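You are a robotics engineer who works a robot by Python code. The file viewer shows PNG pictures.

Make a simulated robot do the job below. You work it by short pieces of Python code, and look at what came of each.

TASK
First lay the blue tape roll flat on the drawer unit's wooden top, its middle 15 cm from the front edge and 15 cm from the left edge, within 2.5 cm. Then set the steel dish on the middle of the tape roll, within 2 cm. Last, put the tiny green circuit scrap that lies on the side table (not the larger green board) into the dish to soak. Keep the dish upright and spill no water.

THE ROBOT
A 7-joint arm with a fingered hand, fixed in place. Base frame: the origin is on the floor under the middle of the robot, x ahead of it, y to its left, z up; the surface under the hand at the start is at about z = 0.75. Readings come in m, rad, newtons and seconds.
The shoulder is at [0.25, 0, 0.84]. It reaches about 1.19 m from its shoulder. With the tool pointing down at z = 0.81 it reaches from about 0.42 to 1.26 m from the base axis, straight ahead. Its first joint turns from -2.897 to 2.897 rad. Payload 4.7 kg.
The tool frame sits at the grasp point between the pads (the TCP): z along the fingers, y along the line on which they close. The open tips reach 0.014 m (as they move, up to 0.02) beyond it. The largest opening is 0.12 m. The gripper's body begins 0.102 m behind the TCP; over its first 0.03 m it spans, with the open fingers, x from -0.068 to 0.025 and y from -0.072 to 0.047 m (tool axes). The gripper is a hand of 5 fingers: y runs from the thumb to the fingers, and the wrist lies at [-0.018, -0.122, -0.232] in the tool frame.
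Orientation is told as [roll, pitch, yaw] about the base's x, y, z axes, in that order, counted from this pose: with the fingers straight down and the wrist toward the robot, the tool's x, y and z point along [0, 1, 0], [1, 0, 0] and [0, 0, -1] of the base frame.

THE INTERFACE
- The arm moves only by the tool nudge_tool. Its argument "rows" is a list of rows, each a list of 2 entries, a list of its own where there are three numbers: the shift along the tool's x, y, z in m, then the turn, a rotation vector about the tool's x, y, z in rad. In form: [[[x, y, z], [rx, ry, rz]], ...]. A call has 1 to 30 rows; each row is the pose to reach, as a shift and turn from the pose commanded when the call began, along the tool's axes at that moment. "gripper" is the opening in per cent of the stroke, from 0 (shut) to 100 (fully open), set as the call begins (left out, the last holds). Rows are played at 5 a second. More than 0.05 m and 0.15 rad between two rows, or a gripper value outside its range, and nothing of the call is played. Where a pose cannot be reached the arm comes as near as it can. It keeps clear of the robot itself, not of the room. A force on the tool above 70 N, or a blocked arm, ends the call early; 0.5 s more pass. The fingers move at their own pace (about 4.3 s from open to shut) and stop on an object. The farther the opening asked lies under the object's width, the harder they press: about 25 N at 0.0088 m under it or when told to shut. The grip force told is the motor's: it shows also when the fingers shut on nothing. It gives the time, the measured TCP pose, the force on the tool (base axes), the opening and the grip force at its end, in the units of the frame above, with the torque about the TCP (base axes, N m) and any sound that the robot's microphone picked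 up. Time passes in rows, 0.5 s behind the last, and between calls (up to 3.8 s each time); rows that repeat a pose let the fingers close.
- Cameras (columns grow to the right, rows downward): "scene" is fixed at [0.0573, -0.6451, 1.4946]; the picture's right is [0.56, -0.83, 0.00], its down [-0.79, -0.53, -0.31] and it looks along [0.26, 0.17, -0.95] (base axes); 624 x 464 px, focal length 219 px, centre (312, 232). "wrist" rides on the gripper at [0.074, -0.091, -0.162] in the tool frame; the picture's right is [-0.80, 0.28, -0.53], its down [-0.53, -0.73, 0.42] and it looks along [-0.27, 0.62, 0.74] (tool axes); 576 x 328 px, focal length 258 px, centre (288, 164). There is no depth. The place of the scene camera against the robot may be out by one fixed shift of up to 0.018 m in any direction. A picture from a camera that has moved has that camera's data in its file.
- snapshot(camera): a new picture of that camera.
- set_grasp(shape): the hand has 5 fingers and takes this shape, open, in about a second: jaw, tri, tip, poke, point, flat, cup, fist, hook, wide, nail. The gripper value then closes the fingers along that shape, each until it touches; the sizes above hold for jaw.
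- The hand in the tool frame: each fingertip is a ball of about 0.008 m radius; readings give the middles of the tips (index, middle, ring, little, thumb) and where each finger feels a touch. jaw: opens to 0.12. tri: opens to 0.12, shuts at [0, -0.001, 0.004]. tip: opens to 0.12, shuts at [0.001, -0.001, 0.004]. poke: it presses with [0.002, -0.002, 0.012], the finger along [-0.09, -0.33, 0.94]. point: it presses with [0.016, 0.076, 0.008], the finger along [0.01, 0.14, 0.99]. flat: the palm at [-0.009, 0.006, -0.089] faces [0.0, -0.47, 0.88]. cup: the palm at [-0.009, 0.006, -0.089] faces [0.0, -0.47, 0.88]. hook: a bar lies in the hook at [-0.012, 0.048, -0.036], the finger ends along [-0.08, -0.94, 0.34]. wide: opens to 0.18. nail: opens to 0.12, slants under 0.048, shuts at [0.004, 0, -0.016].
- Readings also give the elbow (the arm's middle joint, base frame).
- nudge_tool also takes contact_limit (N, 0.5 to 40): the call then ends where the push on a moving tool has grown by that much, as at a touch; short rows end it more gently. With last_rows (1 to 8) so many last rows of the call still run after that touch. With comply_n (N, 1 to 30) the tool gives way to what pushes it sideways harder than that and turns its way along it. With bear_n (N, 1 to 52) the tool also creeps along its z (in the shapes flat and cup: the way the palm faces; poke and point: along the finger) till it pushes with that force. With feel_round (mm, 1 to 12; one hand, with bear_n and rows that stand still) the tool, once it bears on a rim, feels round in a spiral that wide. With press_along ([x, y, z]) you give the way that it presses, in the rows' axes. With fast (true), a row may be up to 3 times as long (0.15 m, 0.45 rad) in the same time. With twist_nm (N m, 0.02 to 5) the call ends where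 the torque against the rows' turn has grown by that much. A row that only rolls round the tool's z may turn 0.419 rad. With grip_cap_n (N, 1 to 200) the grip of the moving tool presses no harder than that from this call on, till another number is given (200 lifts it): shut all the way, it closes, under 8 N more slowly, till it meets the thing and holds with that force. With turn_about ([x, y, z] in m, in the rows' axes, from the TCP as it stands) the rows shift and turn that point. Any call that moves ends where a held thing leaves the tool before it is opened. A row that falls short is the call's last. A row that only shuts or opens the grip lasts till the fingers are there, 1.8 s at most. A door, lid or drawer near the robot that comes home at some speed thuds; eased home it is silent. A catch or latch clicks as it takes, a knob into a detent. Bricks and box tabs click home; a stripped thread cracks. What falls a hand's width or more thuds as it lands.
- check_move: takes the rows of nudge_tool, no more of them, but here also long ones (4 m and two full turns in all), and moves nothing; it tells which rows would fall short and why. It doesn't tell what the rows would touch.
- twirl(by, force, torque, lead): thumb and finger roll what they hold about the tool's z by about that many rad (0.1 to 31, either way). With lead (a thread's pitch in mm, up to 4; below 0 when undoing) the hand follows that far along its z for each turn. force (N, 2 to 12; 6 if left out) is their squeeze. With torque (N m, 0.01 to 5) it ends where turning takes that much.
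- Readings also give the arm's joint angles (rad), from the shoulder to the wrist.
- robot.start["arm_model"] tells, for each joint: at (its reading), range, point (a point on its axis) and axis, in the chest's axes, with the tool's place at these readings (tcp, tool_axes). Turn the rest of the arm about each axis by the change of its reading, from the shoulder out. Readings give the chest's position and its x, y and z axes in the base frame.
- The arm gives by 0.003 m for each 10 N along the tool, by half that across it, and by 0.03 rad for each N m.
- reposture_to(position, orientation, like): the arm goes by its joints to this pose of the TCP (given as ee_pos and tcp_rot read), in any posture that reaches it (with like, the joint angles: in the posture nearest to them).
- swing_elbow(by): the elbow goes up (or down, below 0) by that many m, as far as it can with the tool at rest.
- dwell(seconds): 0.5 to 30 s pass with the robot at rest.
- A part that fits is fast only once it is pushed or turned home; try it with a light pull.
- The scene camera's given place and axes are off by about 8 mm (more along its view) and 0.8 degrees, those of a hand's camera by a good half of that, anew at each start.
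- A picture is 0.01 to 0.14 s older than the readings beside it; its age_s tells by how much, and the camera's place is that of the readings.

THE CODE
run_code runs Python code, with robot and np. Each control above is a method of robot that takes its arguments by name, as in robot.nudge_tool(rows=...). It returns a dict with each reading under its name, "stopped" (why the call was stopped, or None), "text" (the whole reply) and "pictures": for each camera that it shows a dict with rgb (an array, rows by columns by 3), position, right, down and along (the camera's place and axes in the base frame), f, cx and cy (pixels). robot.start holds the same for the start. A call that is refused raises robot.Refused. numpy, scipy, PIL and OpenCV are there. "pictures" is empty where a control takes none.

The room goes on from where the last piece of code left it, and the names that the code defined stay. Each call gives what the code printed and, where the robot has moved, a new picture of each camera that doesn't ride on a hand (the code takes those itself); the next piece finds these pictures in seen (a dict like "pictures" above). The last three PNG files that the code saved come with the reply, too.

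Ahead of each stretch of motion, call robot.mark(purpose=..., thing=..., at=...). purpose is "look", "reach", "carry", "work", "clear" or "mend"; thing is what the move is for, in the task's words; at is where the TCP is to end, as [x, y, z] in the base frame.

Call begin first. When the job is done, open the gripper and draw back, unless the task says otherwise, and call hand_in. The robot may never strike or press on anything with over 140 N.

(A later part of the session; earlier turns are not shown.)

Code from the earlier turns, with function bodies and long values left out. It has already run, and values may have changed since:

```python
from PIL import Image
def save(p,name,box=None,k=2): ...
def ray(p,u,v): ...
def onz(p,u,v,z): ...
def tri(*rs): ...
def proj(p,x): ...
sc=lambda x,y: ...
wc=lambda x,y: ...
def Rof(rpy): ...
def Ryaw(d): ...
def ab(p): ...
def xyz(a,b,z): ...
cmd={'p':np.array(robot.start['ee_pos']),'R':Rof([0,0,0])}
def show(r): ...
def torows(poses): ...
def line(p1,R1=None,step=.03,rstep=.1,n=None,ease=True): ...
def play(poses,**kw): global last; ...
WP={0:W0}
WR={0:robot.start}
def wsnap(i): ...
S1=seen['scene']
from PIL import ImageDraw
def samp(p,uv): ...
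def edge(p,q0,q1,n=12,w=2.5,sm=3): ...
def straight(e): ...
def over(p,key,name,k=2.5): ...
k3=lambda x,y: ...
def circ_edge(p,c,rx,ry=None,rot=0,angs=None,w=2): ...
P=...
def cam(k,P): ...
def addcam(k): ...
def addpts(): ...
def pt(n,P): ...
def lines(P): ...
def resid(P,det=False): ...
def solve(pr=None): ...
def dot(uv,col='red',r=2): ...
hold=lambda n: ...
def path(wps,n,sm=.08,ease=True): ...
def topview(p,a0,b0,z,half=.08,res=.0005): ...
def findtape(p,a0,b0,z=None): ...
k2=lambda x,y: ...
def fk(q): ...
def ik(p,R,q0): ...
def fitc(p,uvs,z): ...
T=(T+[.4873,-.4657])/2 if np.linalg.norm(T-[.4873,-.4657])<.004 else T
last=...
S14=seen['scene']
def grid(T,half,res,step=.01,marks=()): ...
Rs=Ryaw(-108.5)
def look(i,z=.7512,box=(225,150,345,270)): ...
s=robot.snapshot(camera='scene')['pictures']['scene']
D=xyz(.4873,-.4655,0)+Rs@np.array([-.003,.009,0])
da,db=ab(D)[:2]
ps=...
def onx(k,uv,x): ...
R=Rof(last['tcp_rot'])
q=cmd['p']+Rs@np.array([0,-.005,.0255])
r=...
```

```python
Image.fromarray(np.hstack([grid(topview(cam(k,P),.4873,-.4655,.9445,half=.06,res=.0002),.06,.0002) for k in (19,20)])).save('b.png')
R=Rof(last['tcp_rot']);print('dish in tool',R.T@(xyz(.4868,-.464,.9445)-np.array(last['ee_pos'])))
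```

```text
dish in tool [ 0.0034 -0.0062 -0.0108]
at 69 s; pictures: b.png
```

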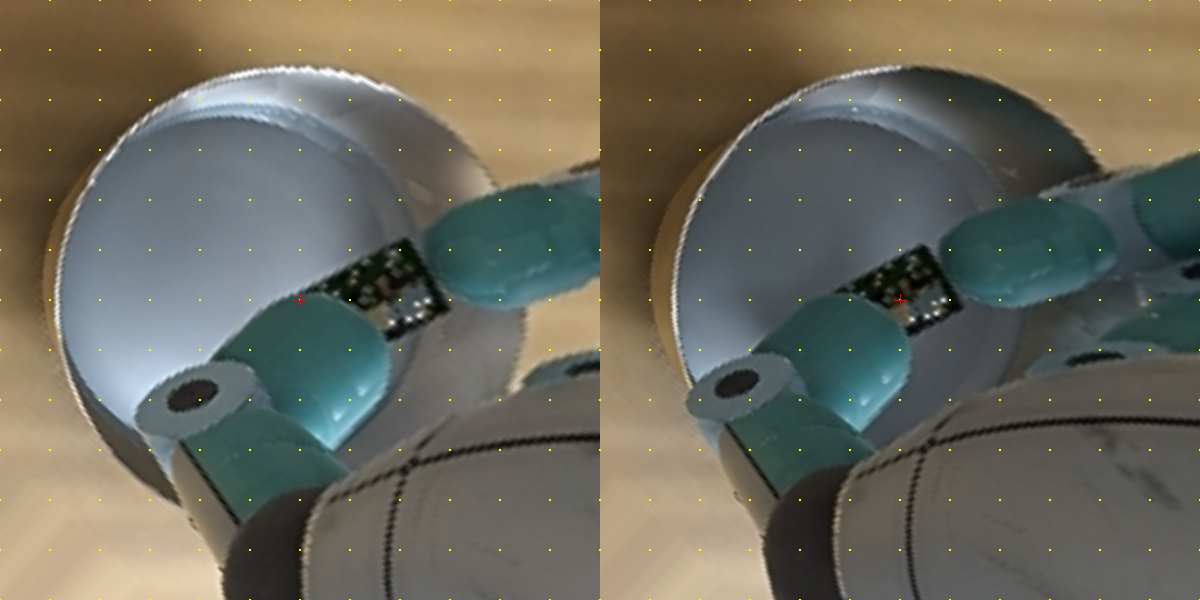

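```python
print(WP[20]['age_s'],WP[20]['position'])
rr=robot.snapshot(camera='wrist');WP[21]=rr['pictures']['wrist'];WR[21]=last;addcam(21);print(rr['text'],WP[21]['position'])
s2=robot.snapshot(camera='scene')['pictures']['scene']
Image.fromarray(np.vstack([np.hstack([grid(topview(cam(k,P),.4873,-.4655,.9445,half=.06,res=.0002),.06,.0002) for k in (13,19,21)]),
 np.hstack([grid(topview(dict(cam('S',P),rgb=x['rgb']),.4873,-.4655,.9445,half=.06,res=.0002),.06,.0002) for x in (S14,s,s2)])])).save('b.png')
Image.fromarray(np.hstack([np.array(Image.fromarray(np.clip(WP[k]['rgb']*g,0,255).astype(np.uint8)).crop((200,140,340,310)).resize((840,1020),Image.BICUBIC)) for k,g in ((19,1.2),(21,1.6))])).save('a.png')
```

```text
0.03 [ 0.1084 -0.6158  1.0951]
taken [ 0.1084 -0.6158  1.0951]
at 69 s; pictures: b.png, a.png
```

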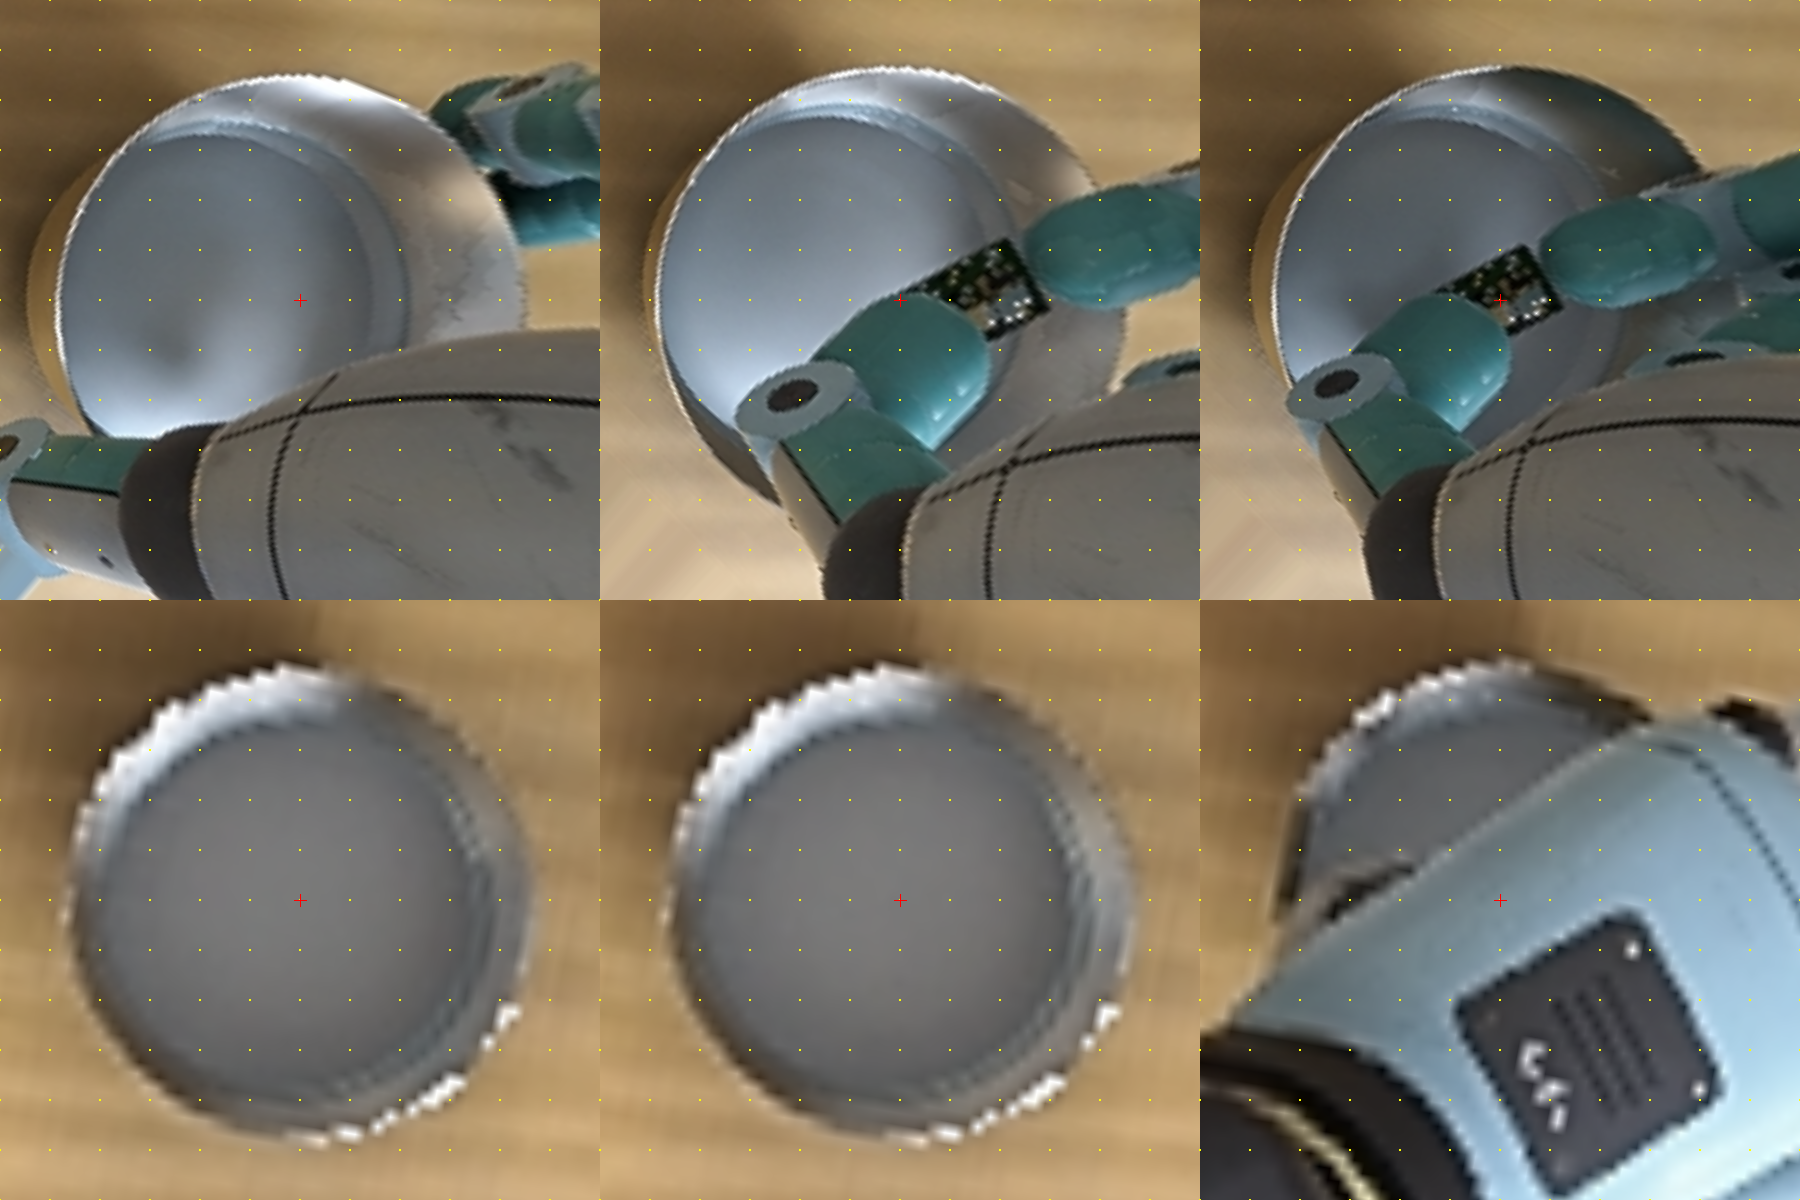

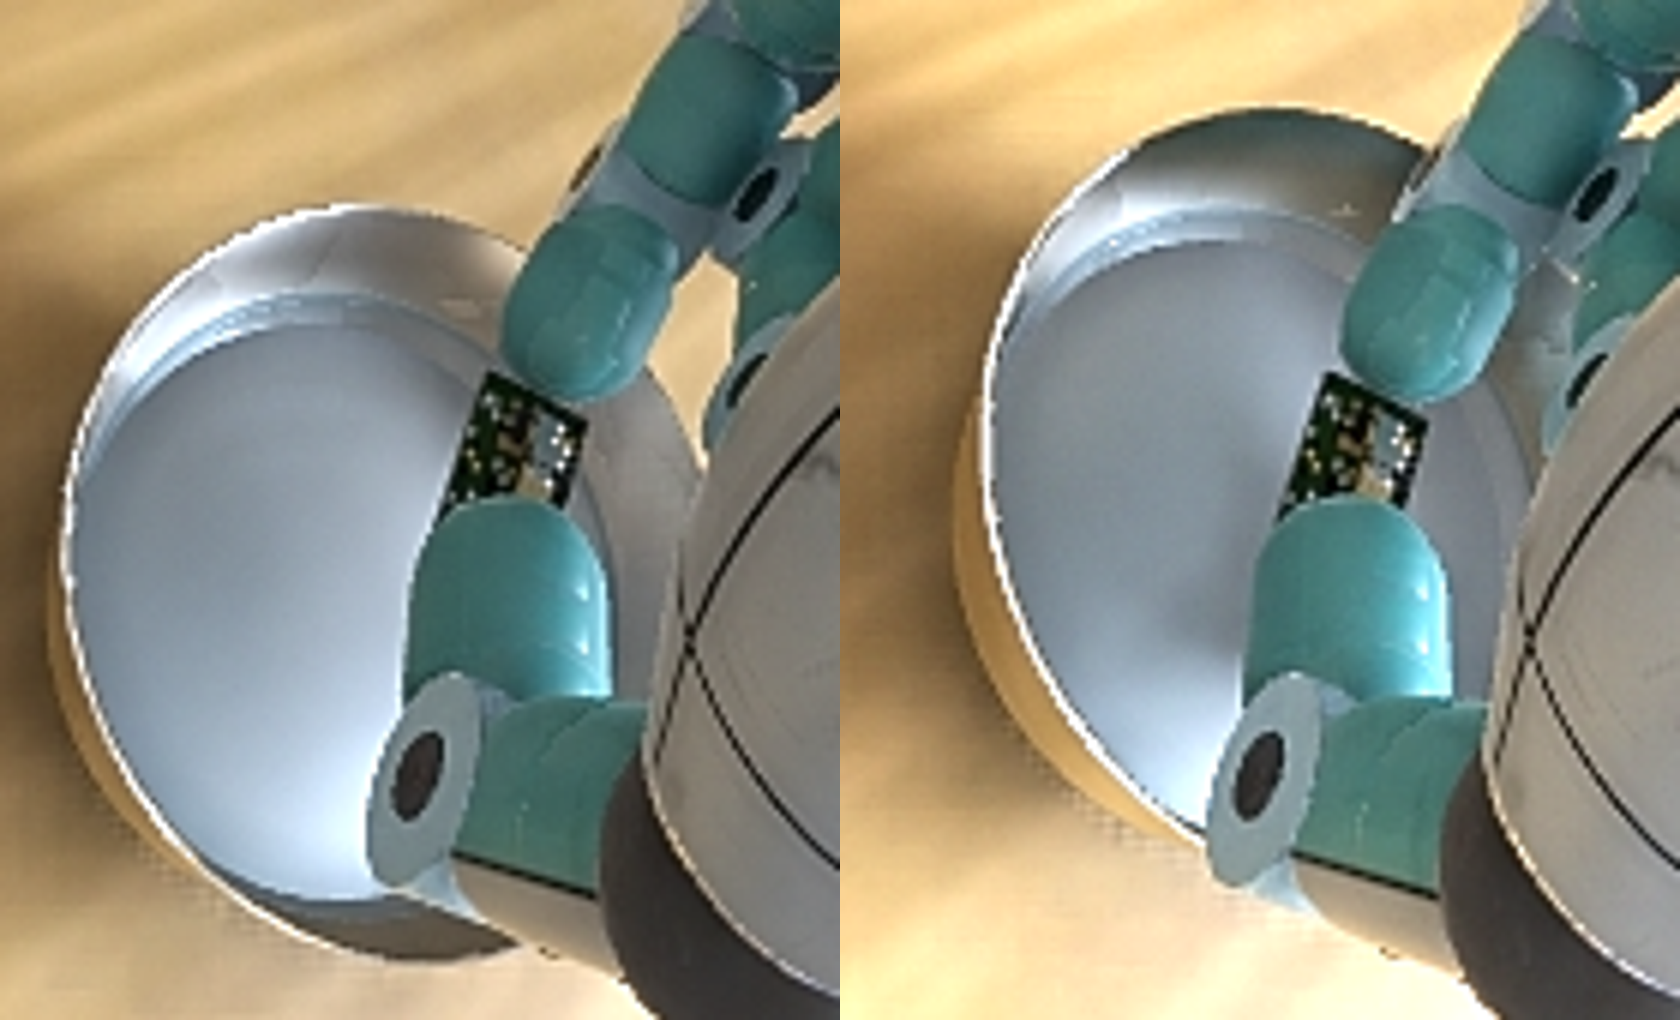

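```python
q=cmd['p']+[0,0,.004]
robot.mark(purpose='clear',thing='tiny green circuit scrap',at=list(map(float,q)))
r=play(line(q,n=3,ease=False),gripper=26);print(r['text'])
save(wsnap(22),'a.png',(190,120,360,310),5);addcam(22)
Image.fromarray(grid(topview(cam(22,P),.4873,-.4655,.9445,half=.06,res=.0002),.06,.0002)).save('b.png')
```

```text
{'stopped': None, 'clock': 70.6, 'ee_pos': [0.0115, -0.6771, 0.9363], 'tcp_rot': [0.0, 0.008, -1.897], 'wrist_force': [0.3, -0.2, -0.5], 'wrist_torque': [-0.02, -0.02, -0.03], 'finger_gap': 0.0309, 'finger_force': 0.0} ab [ 0.4869 -0.4707  0.9363]
clock: 70.6
ee_pos: [0.0115, -0.6771, 0.9363]
tcp_rot: [0.0, 0.008, -1.897]
wrist_force: [0.3, -0.2, -0.5]
wrist_torque: [-0.02, -0.02, -0.03]
finger_gap: 0.0309
finger_force: 0.0
shape: nail
fingertips: [[0.0028, 0.0233, -0.0156], [-0.0095, -0.0047, -0.057], [-0.0301, -0.0085, -0.0713], [-0.0424, -0.0101, -0.0762], [0.0037, -0.0255, -0.0162]]
joint angles: [1.943, 0.166, 0.258, 1.515, 0.052, 0.565, -0.082]
elbow: [0.1881, -0.1674, 1.2835]
joints allow a turn about the tool's z of: [2.269, -2.269]
chest position: [0.2505, -0.0002, 0.839]
chest axes: [[1.0, 0.0, -0.0001], [0.0, 1.0, 0.0001], [0.0001, -0.0001, 1.0]]
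at 71 s; pictures: scene, a.png, b.png
```

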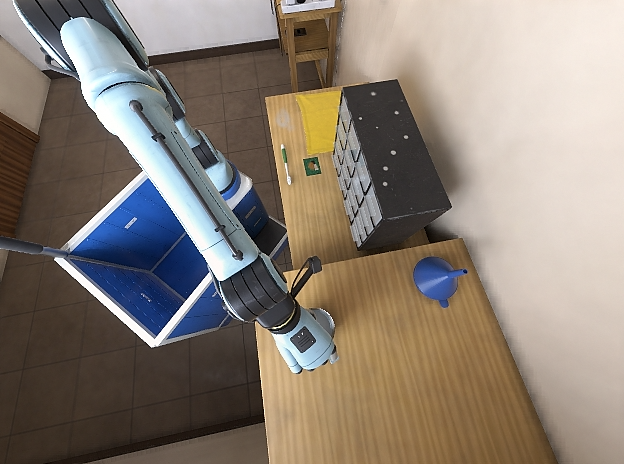

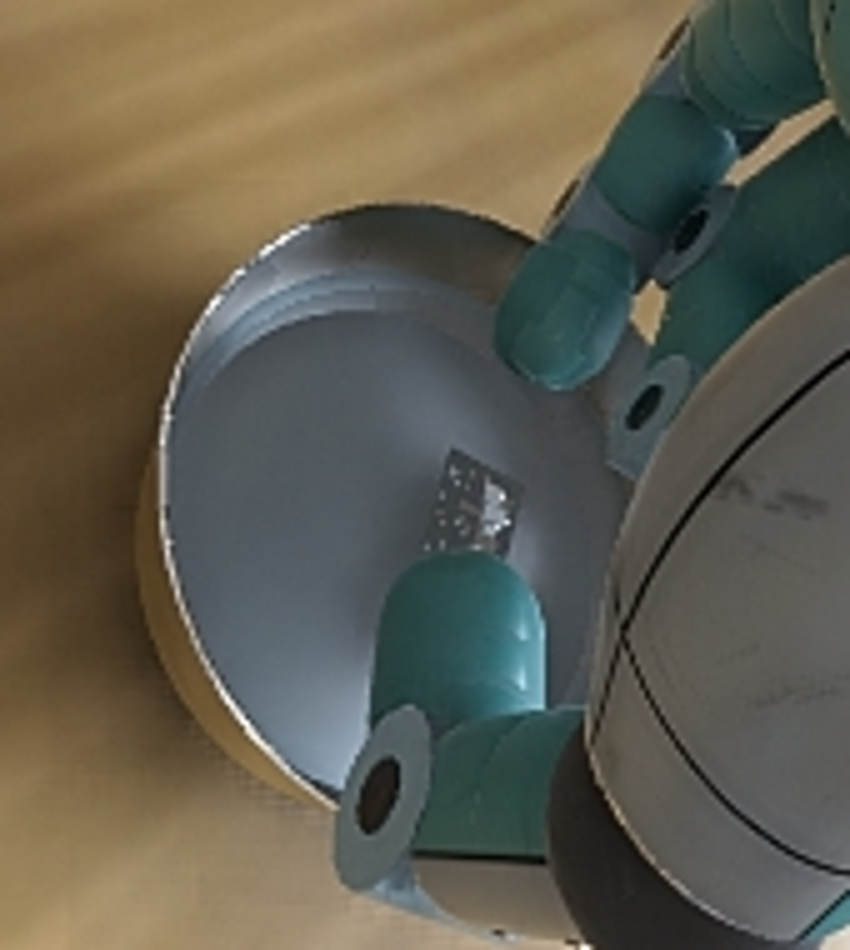

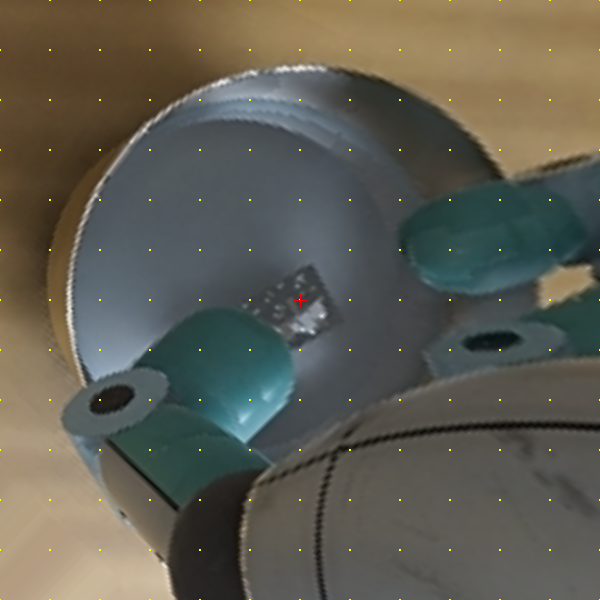

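```python
end=xyz(.43,-.32,1.05)
ps=path([(cmd['p']+[0,0,.10],Rs),(end,Rs)],100,sm=.09,ease=False)
ps=[ps[i-1] for i in (7,18,30,42,54,66,77,86,93,98,100)]
print(robot.check_move(rows=torows(ps))['text'])
robot.mark(purpose='clear',thing='steel dish',at=list(map(float,end)))
r=play(ps,gripper=100);print(r['text'])
save(wsnap(23),'w.png',k=3);addcam(23)
s3=robot.snapshot(camera='scene')['pictures']['scene']
Image.fromarray(grid(topview(dict(cam('S',P),rgb=s3['rgb']),P['ua']+.15,P['ub']-.15,.9445,half=.06,res=.0002),.06,.0002)).save('b.png')
im=Image.open('w.png');d=ImageDraw.Draw(im)
for t in np.linspace(0,6.28,40):
    u,v=3*proj(cam(23,P),xyz(P['ua']+.15+.0312*np.cos(t),P['ub']-.15+.0312*np.sin(t),.8953));d.ellipse([u-1,v-1,u+1,v+1],fill='yellow')
im.save('w.png')
Image.fromarray(np.hstack([np.array(Image.fromarray(x['rgb']).crop((240,70,480,380)).resize((840,1085),Image.BICUBIC)) for x in (S1,s3)])).save('a.png')
```

```text
every row is in reach
fingertips at the last pose, as now bent (base frame): [[0.073, -0.554, 1.063], [0.07, -0.522, 1.105], [0.052, -0.513, 1.119], [0.04, -0.506, 1.124], [0.089, -0.507, 1.064]]
{'stopped': None, 'clock': 73.3, 'ee_pos': [0.0767, -0.5296, 1.0479], 'tcp_rot': [-0.001, -0.004, -1.895], 'wrist_force': [-0.5, 0.2, -0.3], 'wrist_torque': [-0.01, 0.03, 0.02], 'finger_gap': 0.1101, 'finger_force': 0.0} ab [ 0.4287 -0.3202  1.0479]
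clock: 73.3
ee_pos: [0.0767, -0.5296, 1.0479]
tcp_rot: [-0.001, -0.004, -1.895]
wrist_force: [-0.5, 0.2, -0.3]
wrist_torque: [-0.01, 0.03, 0.02]
finger_gap: 0.1101
finger_force: 0.0
shape: nail
fingertips: [[0.0003, 0.0682, 0.0027], [-0.0098, -0.0038, -0.0569], [-0.0304, -0.0093, -0.0655], [-0.0432, -0.0099, -0.0726], [0.0001, -0.0687, 0.0014]]
joint angles: [1.923, -0.192, 0.216, 1.74, 0.026, 0.726, -0.042]
elbow: [0.2496, -0.0019, 1.3233]
joints allow a turn about the tool's z of: [2.443, -2.443]
chest position: [0.2506, -0.0002, 0.839]
chest axes: [[1.0, 0.0, -0.0001], [0.0, 1.0, 0.0001], [0.0001, -0.0001, 1.0]]
at 74 s; pictures: scene, b.png, w.png, a.png
```

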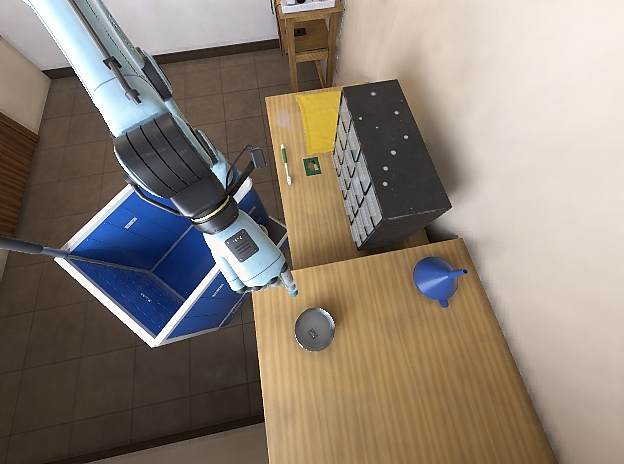

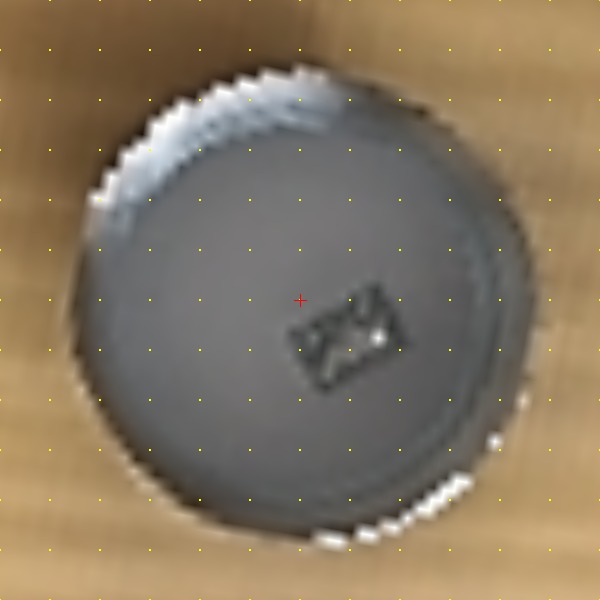

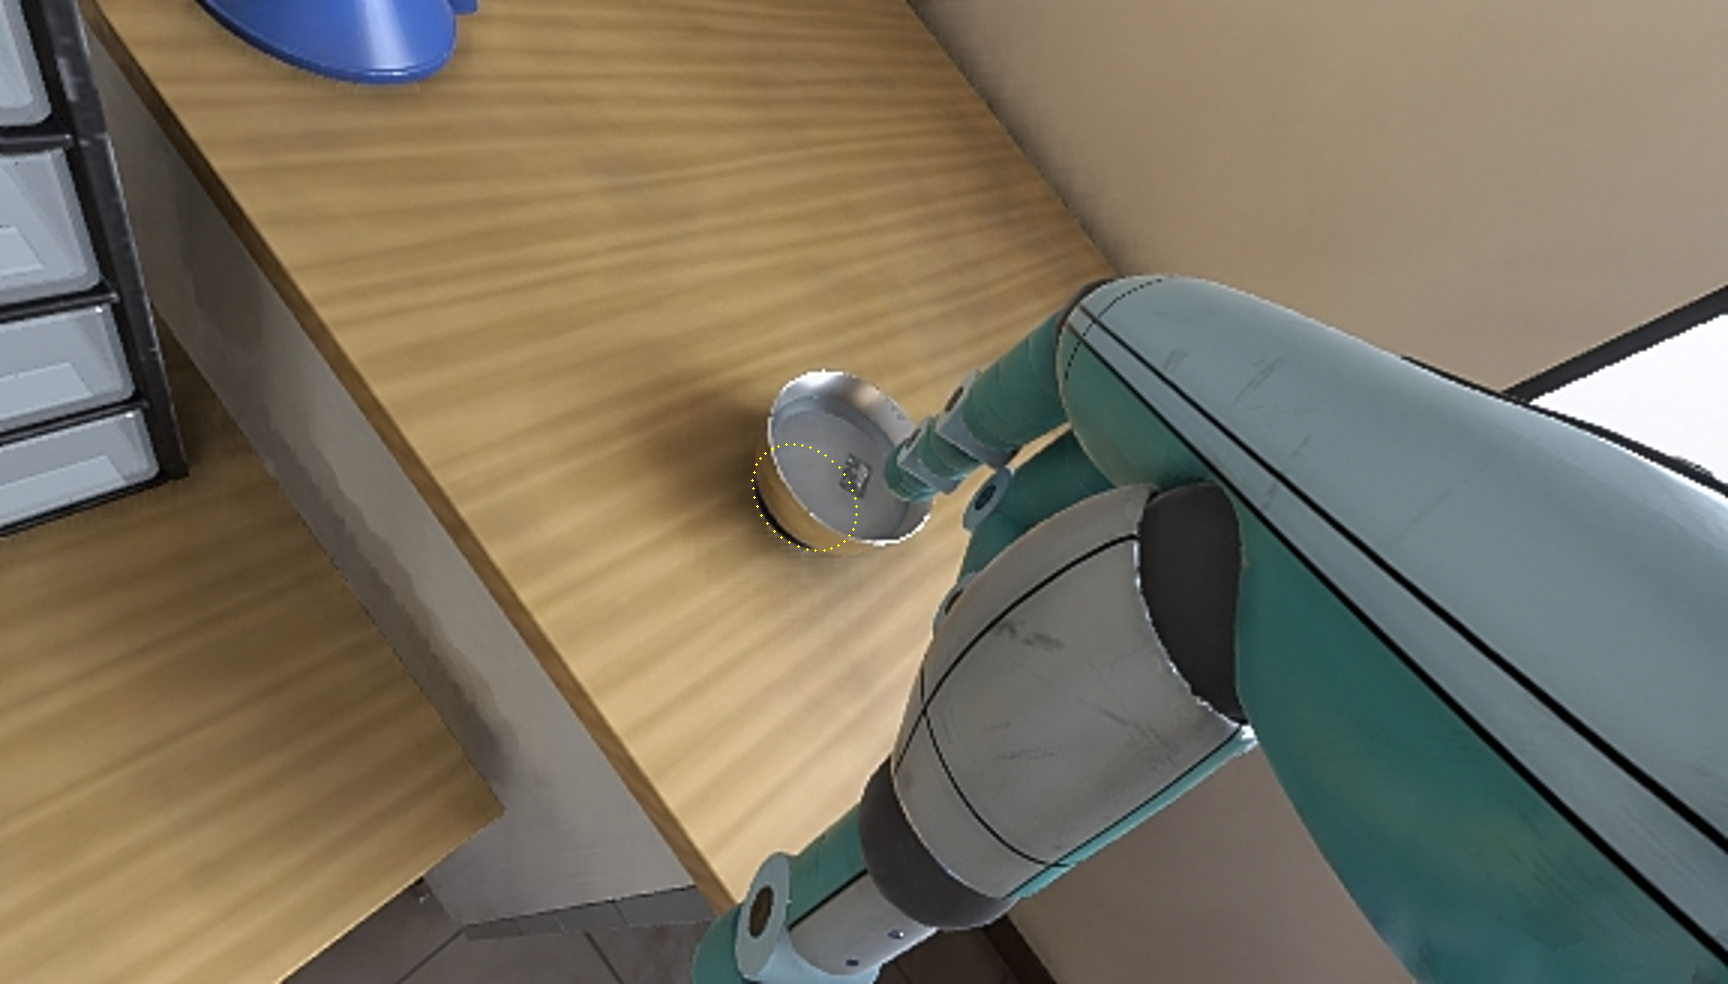

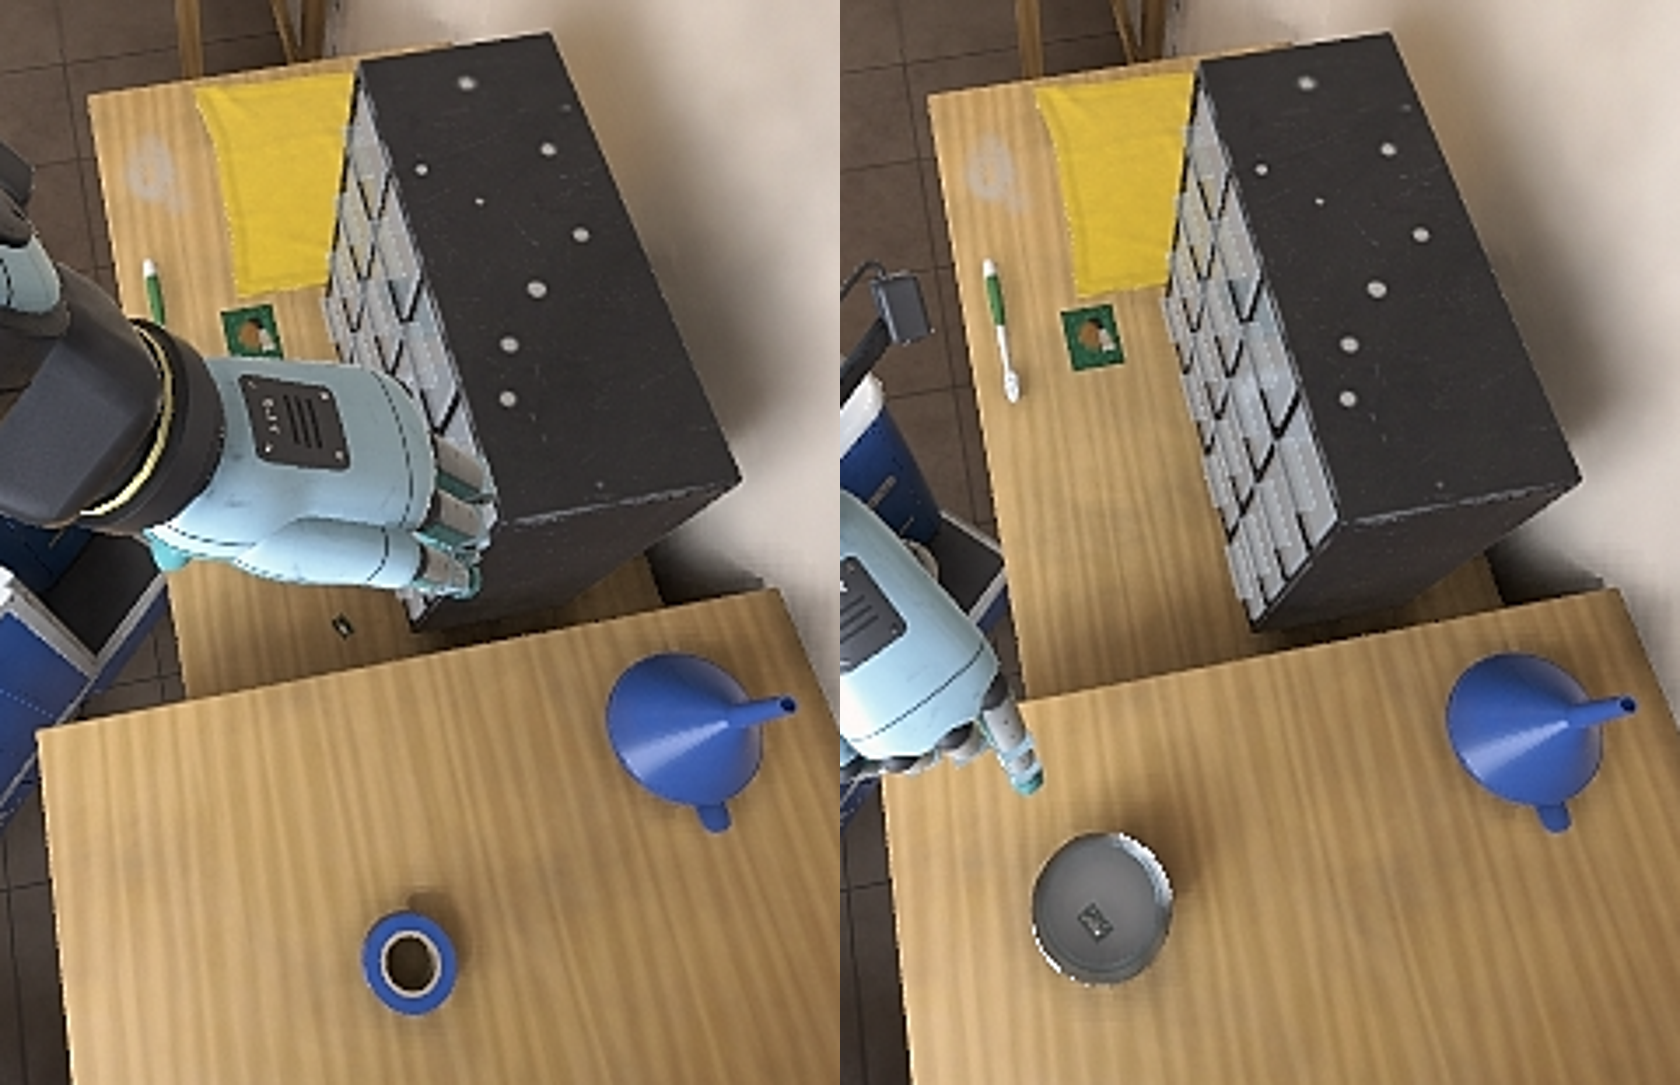

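Request:
hand_in()

```text
Handed in.
```

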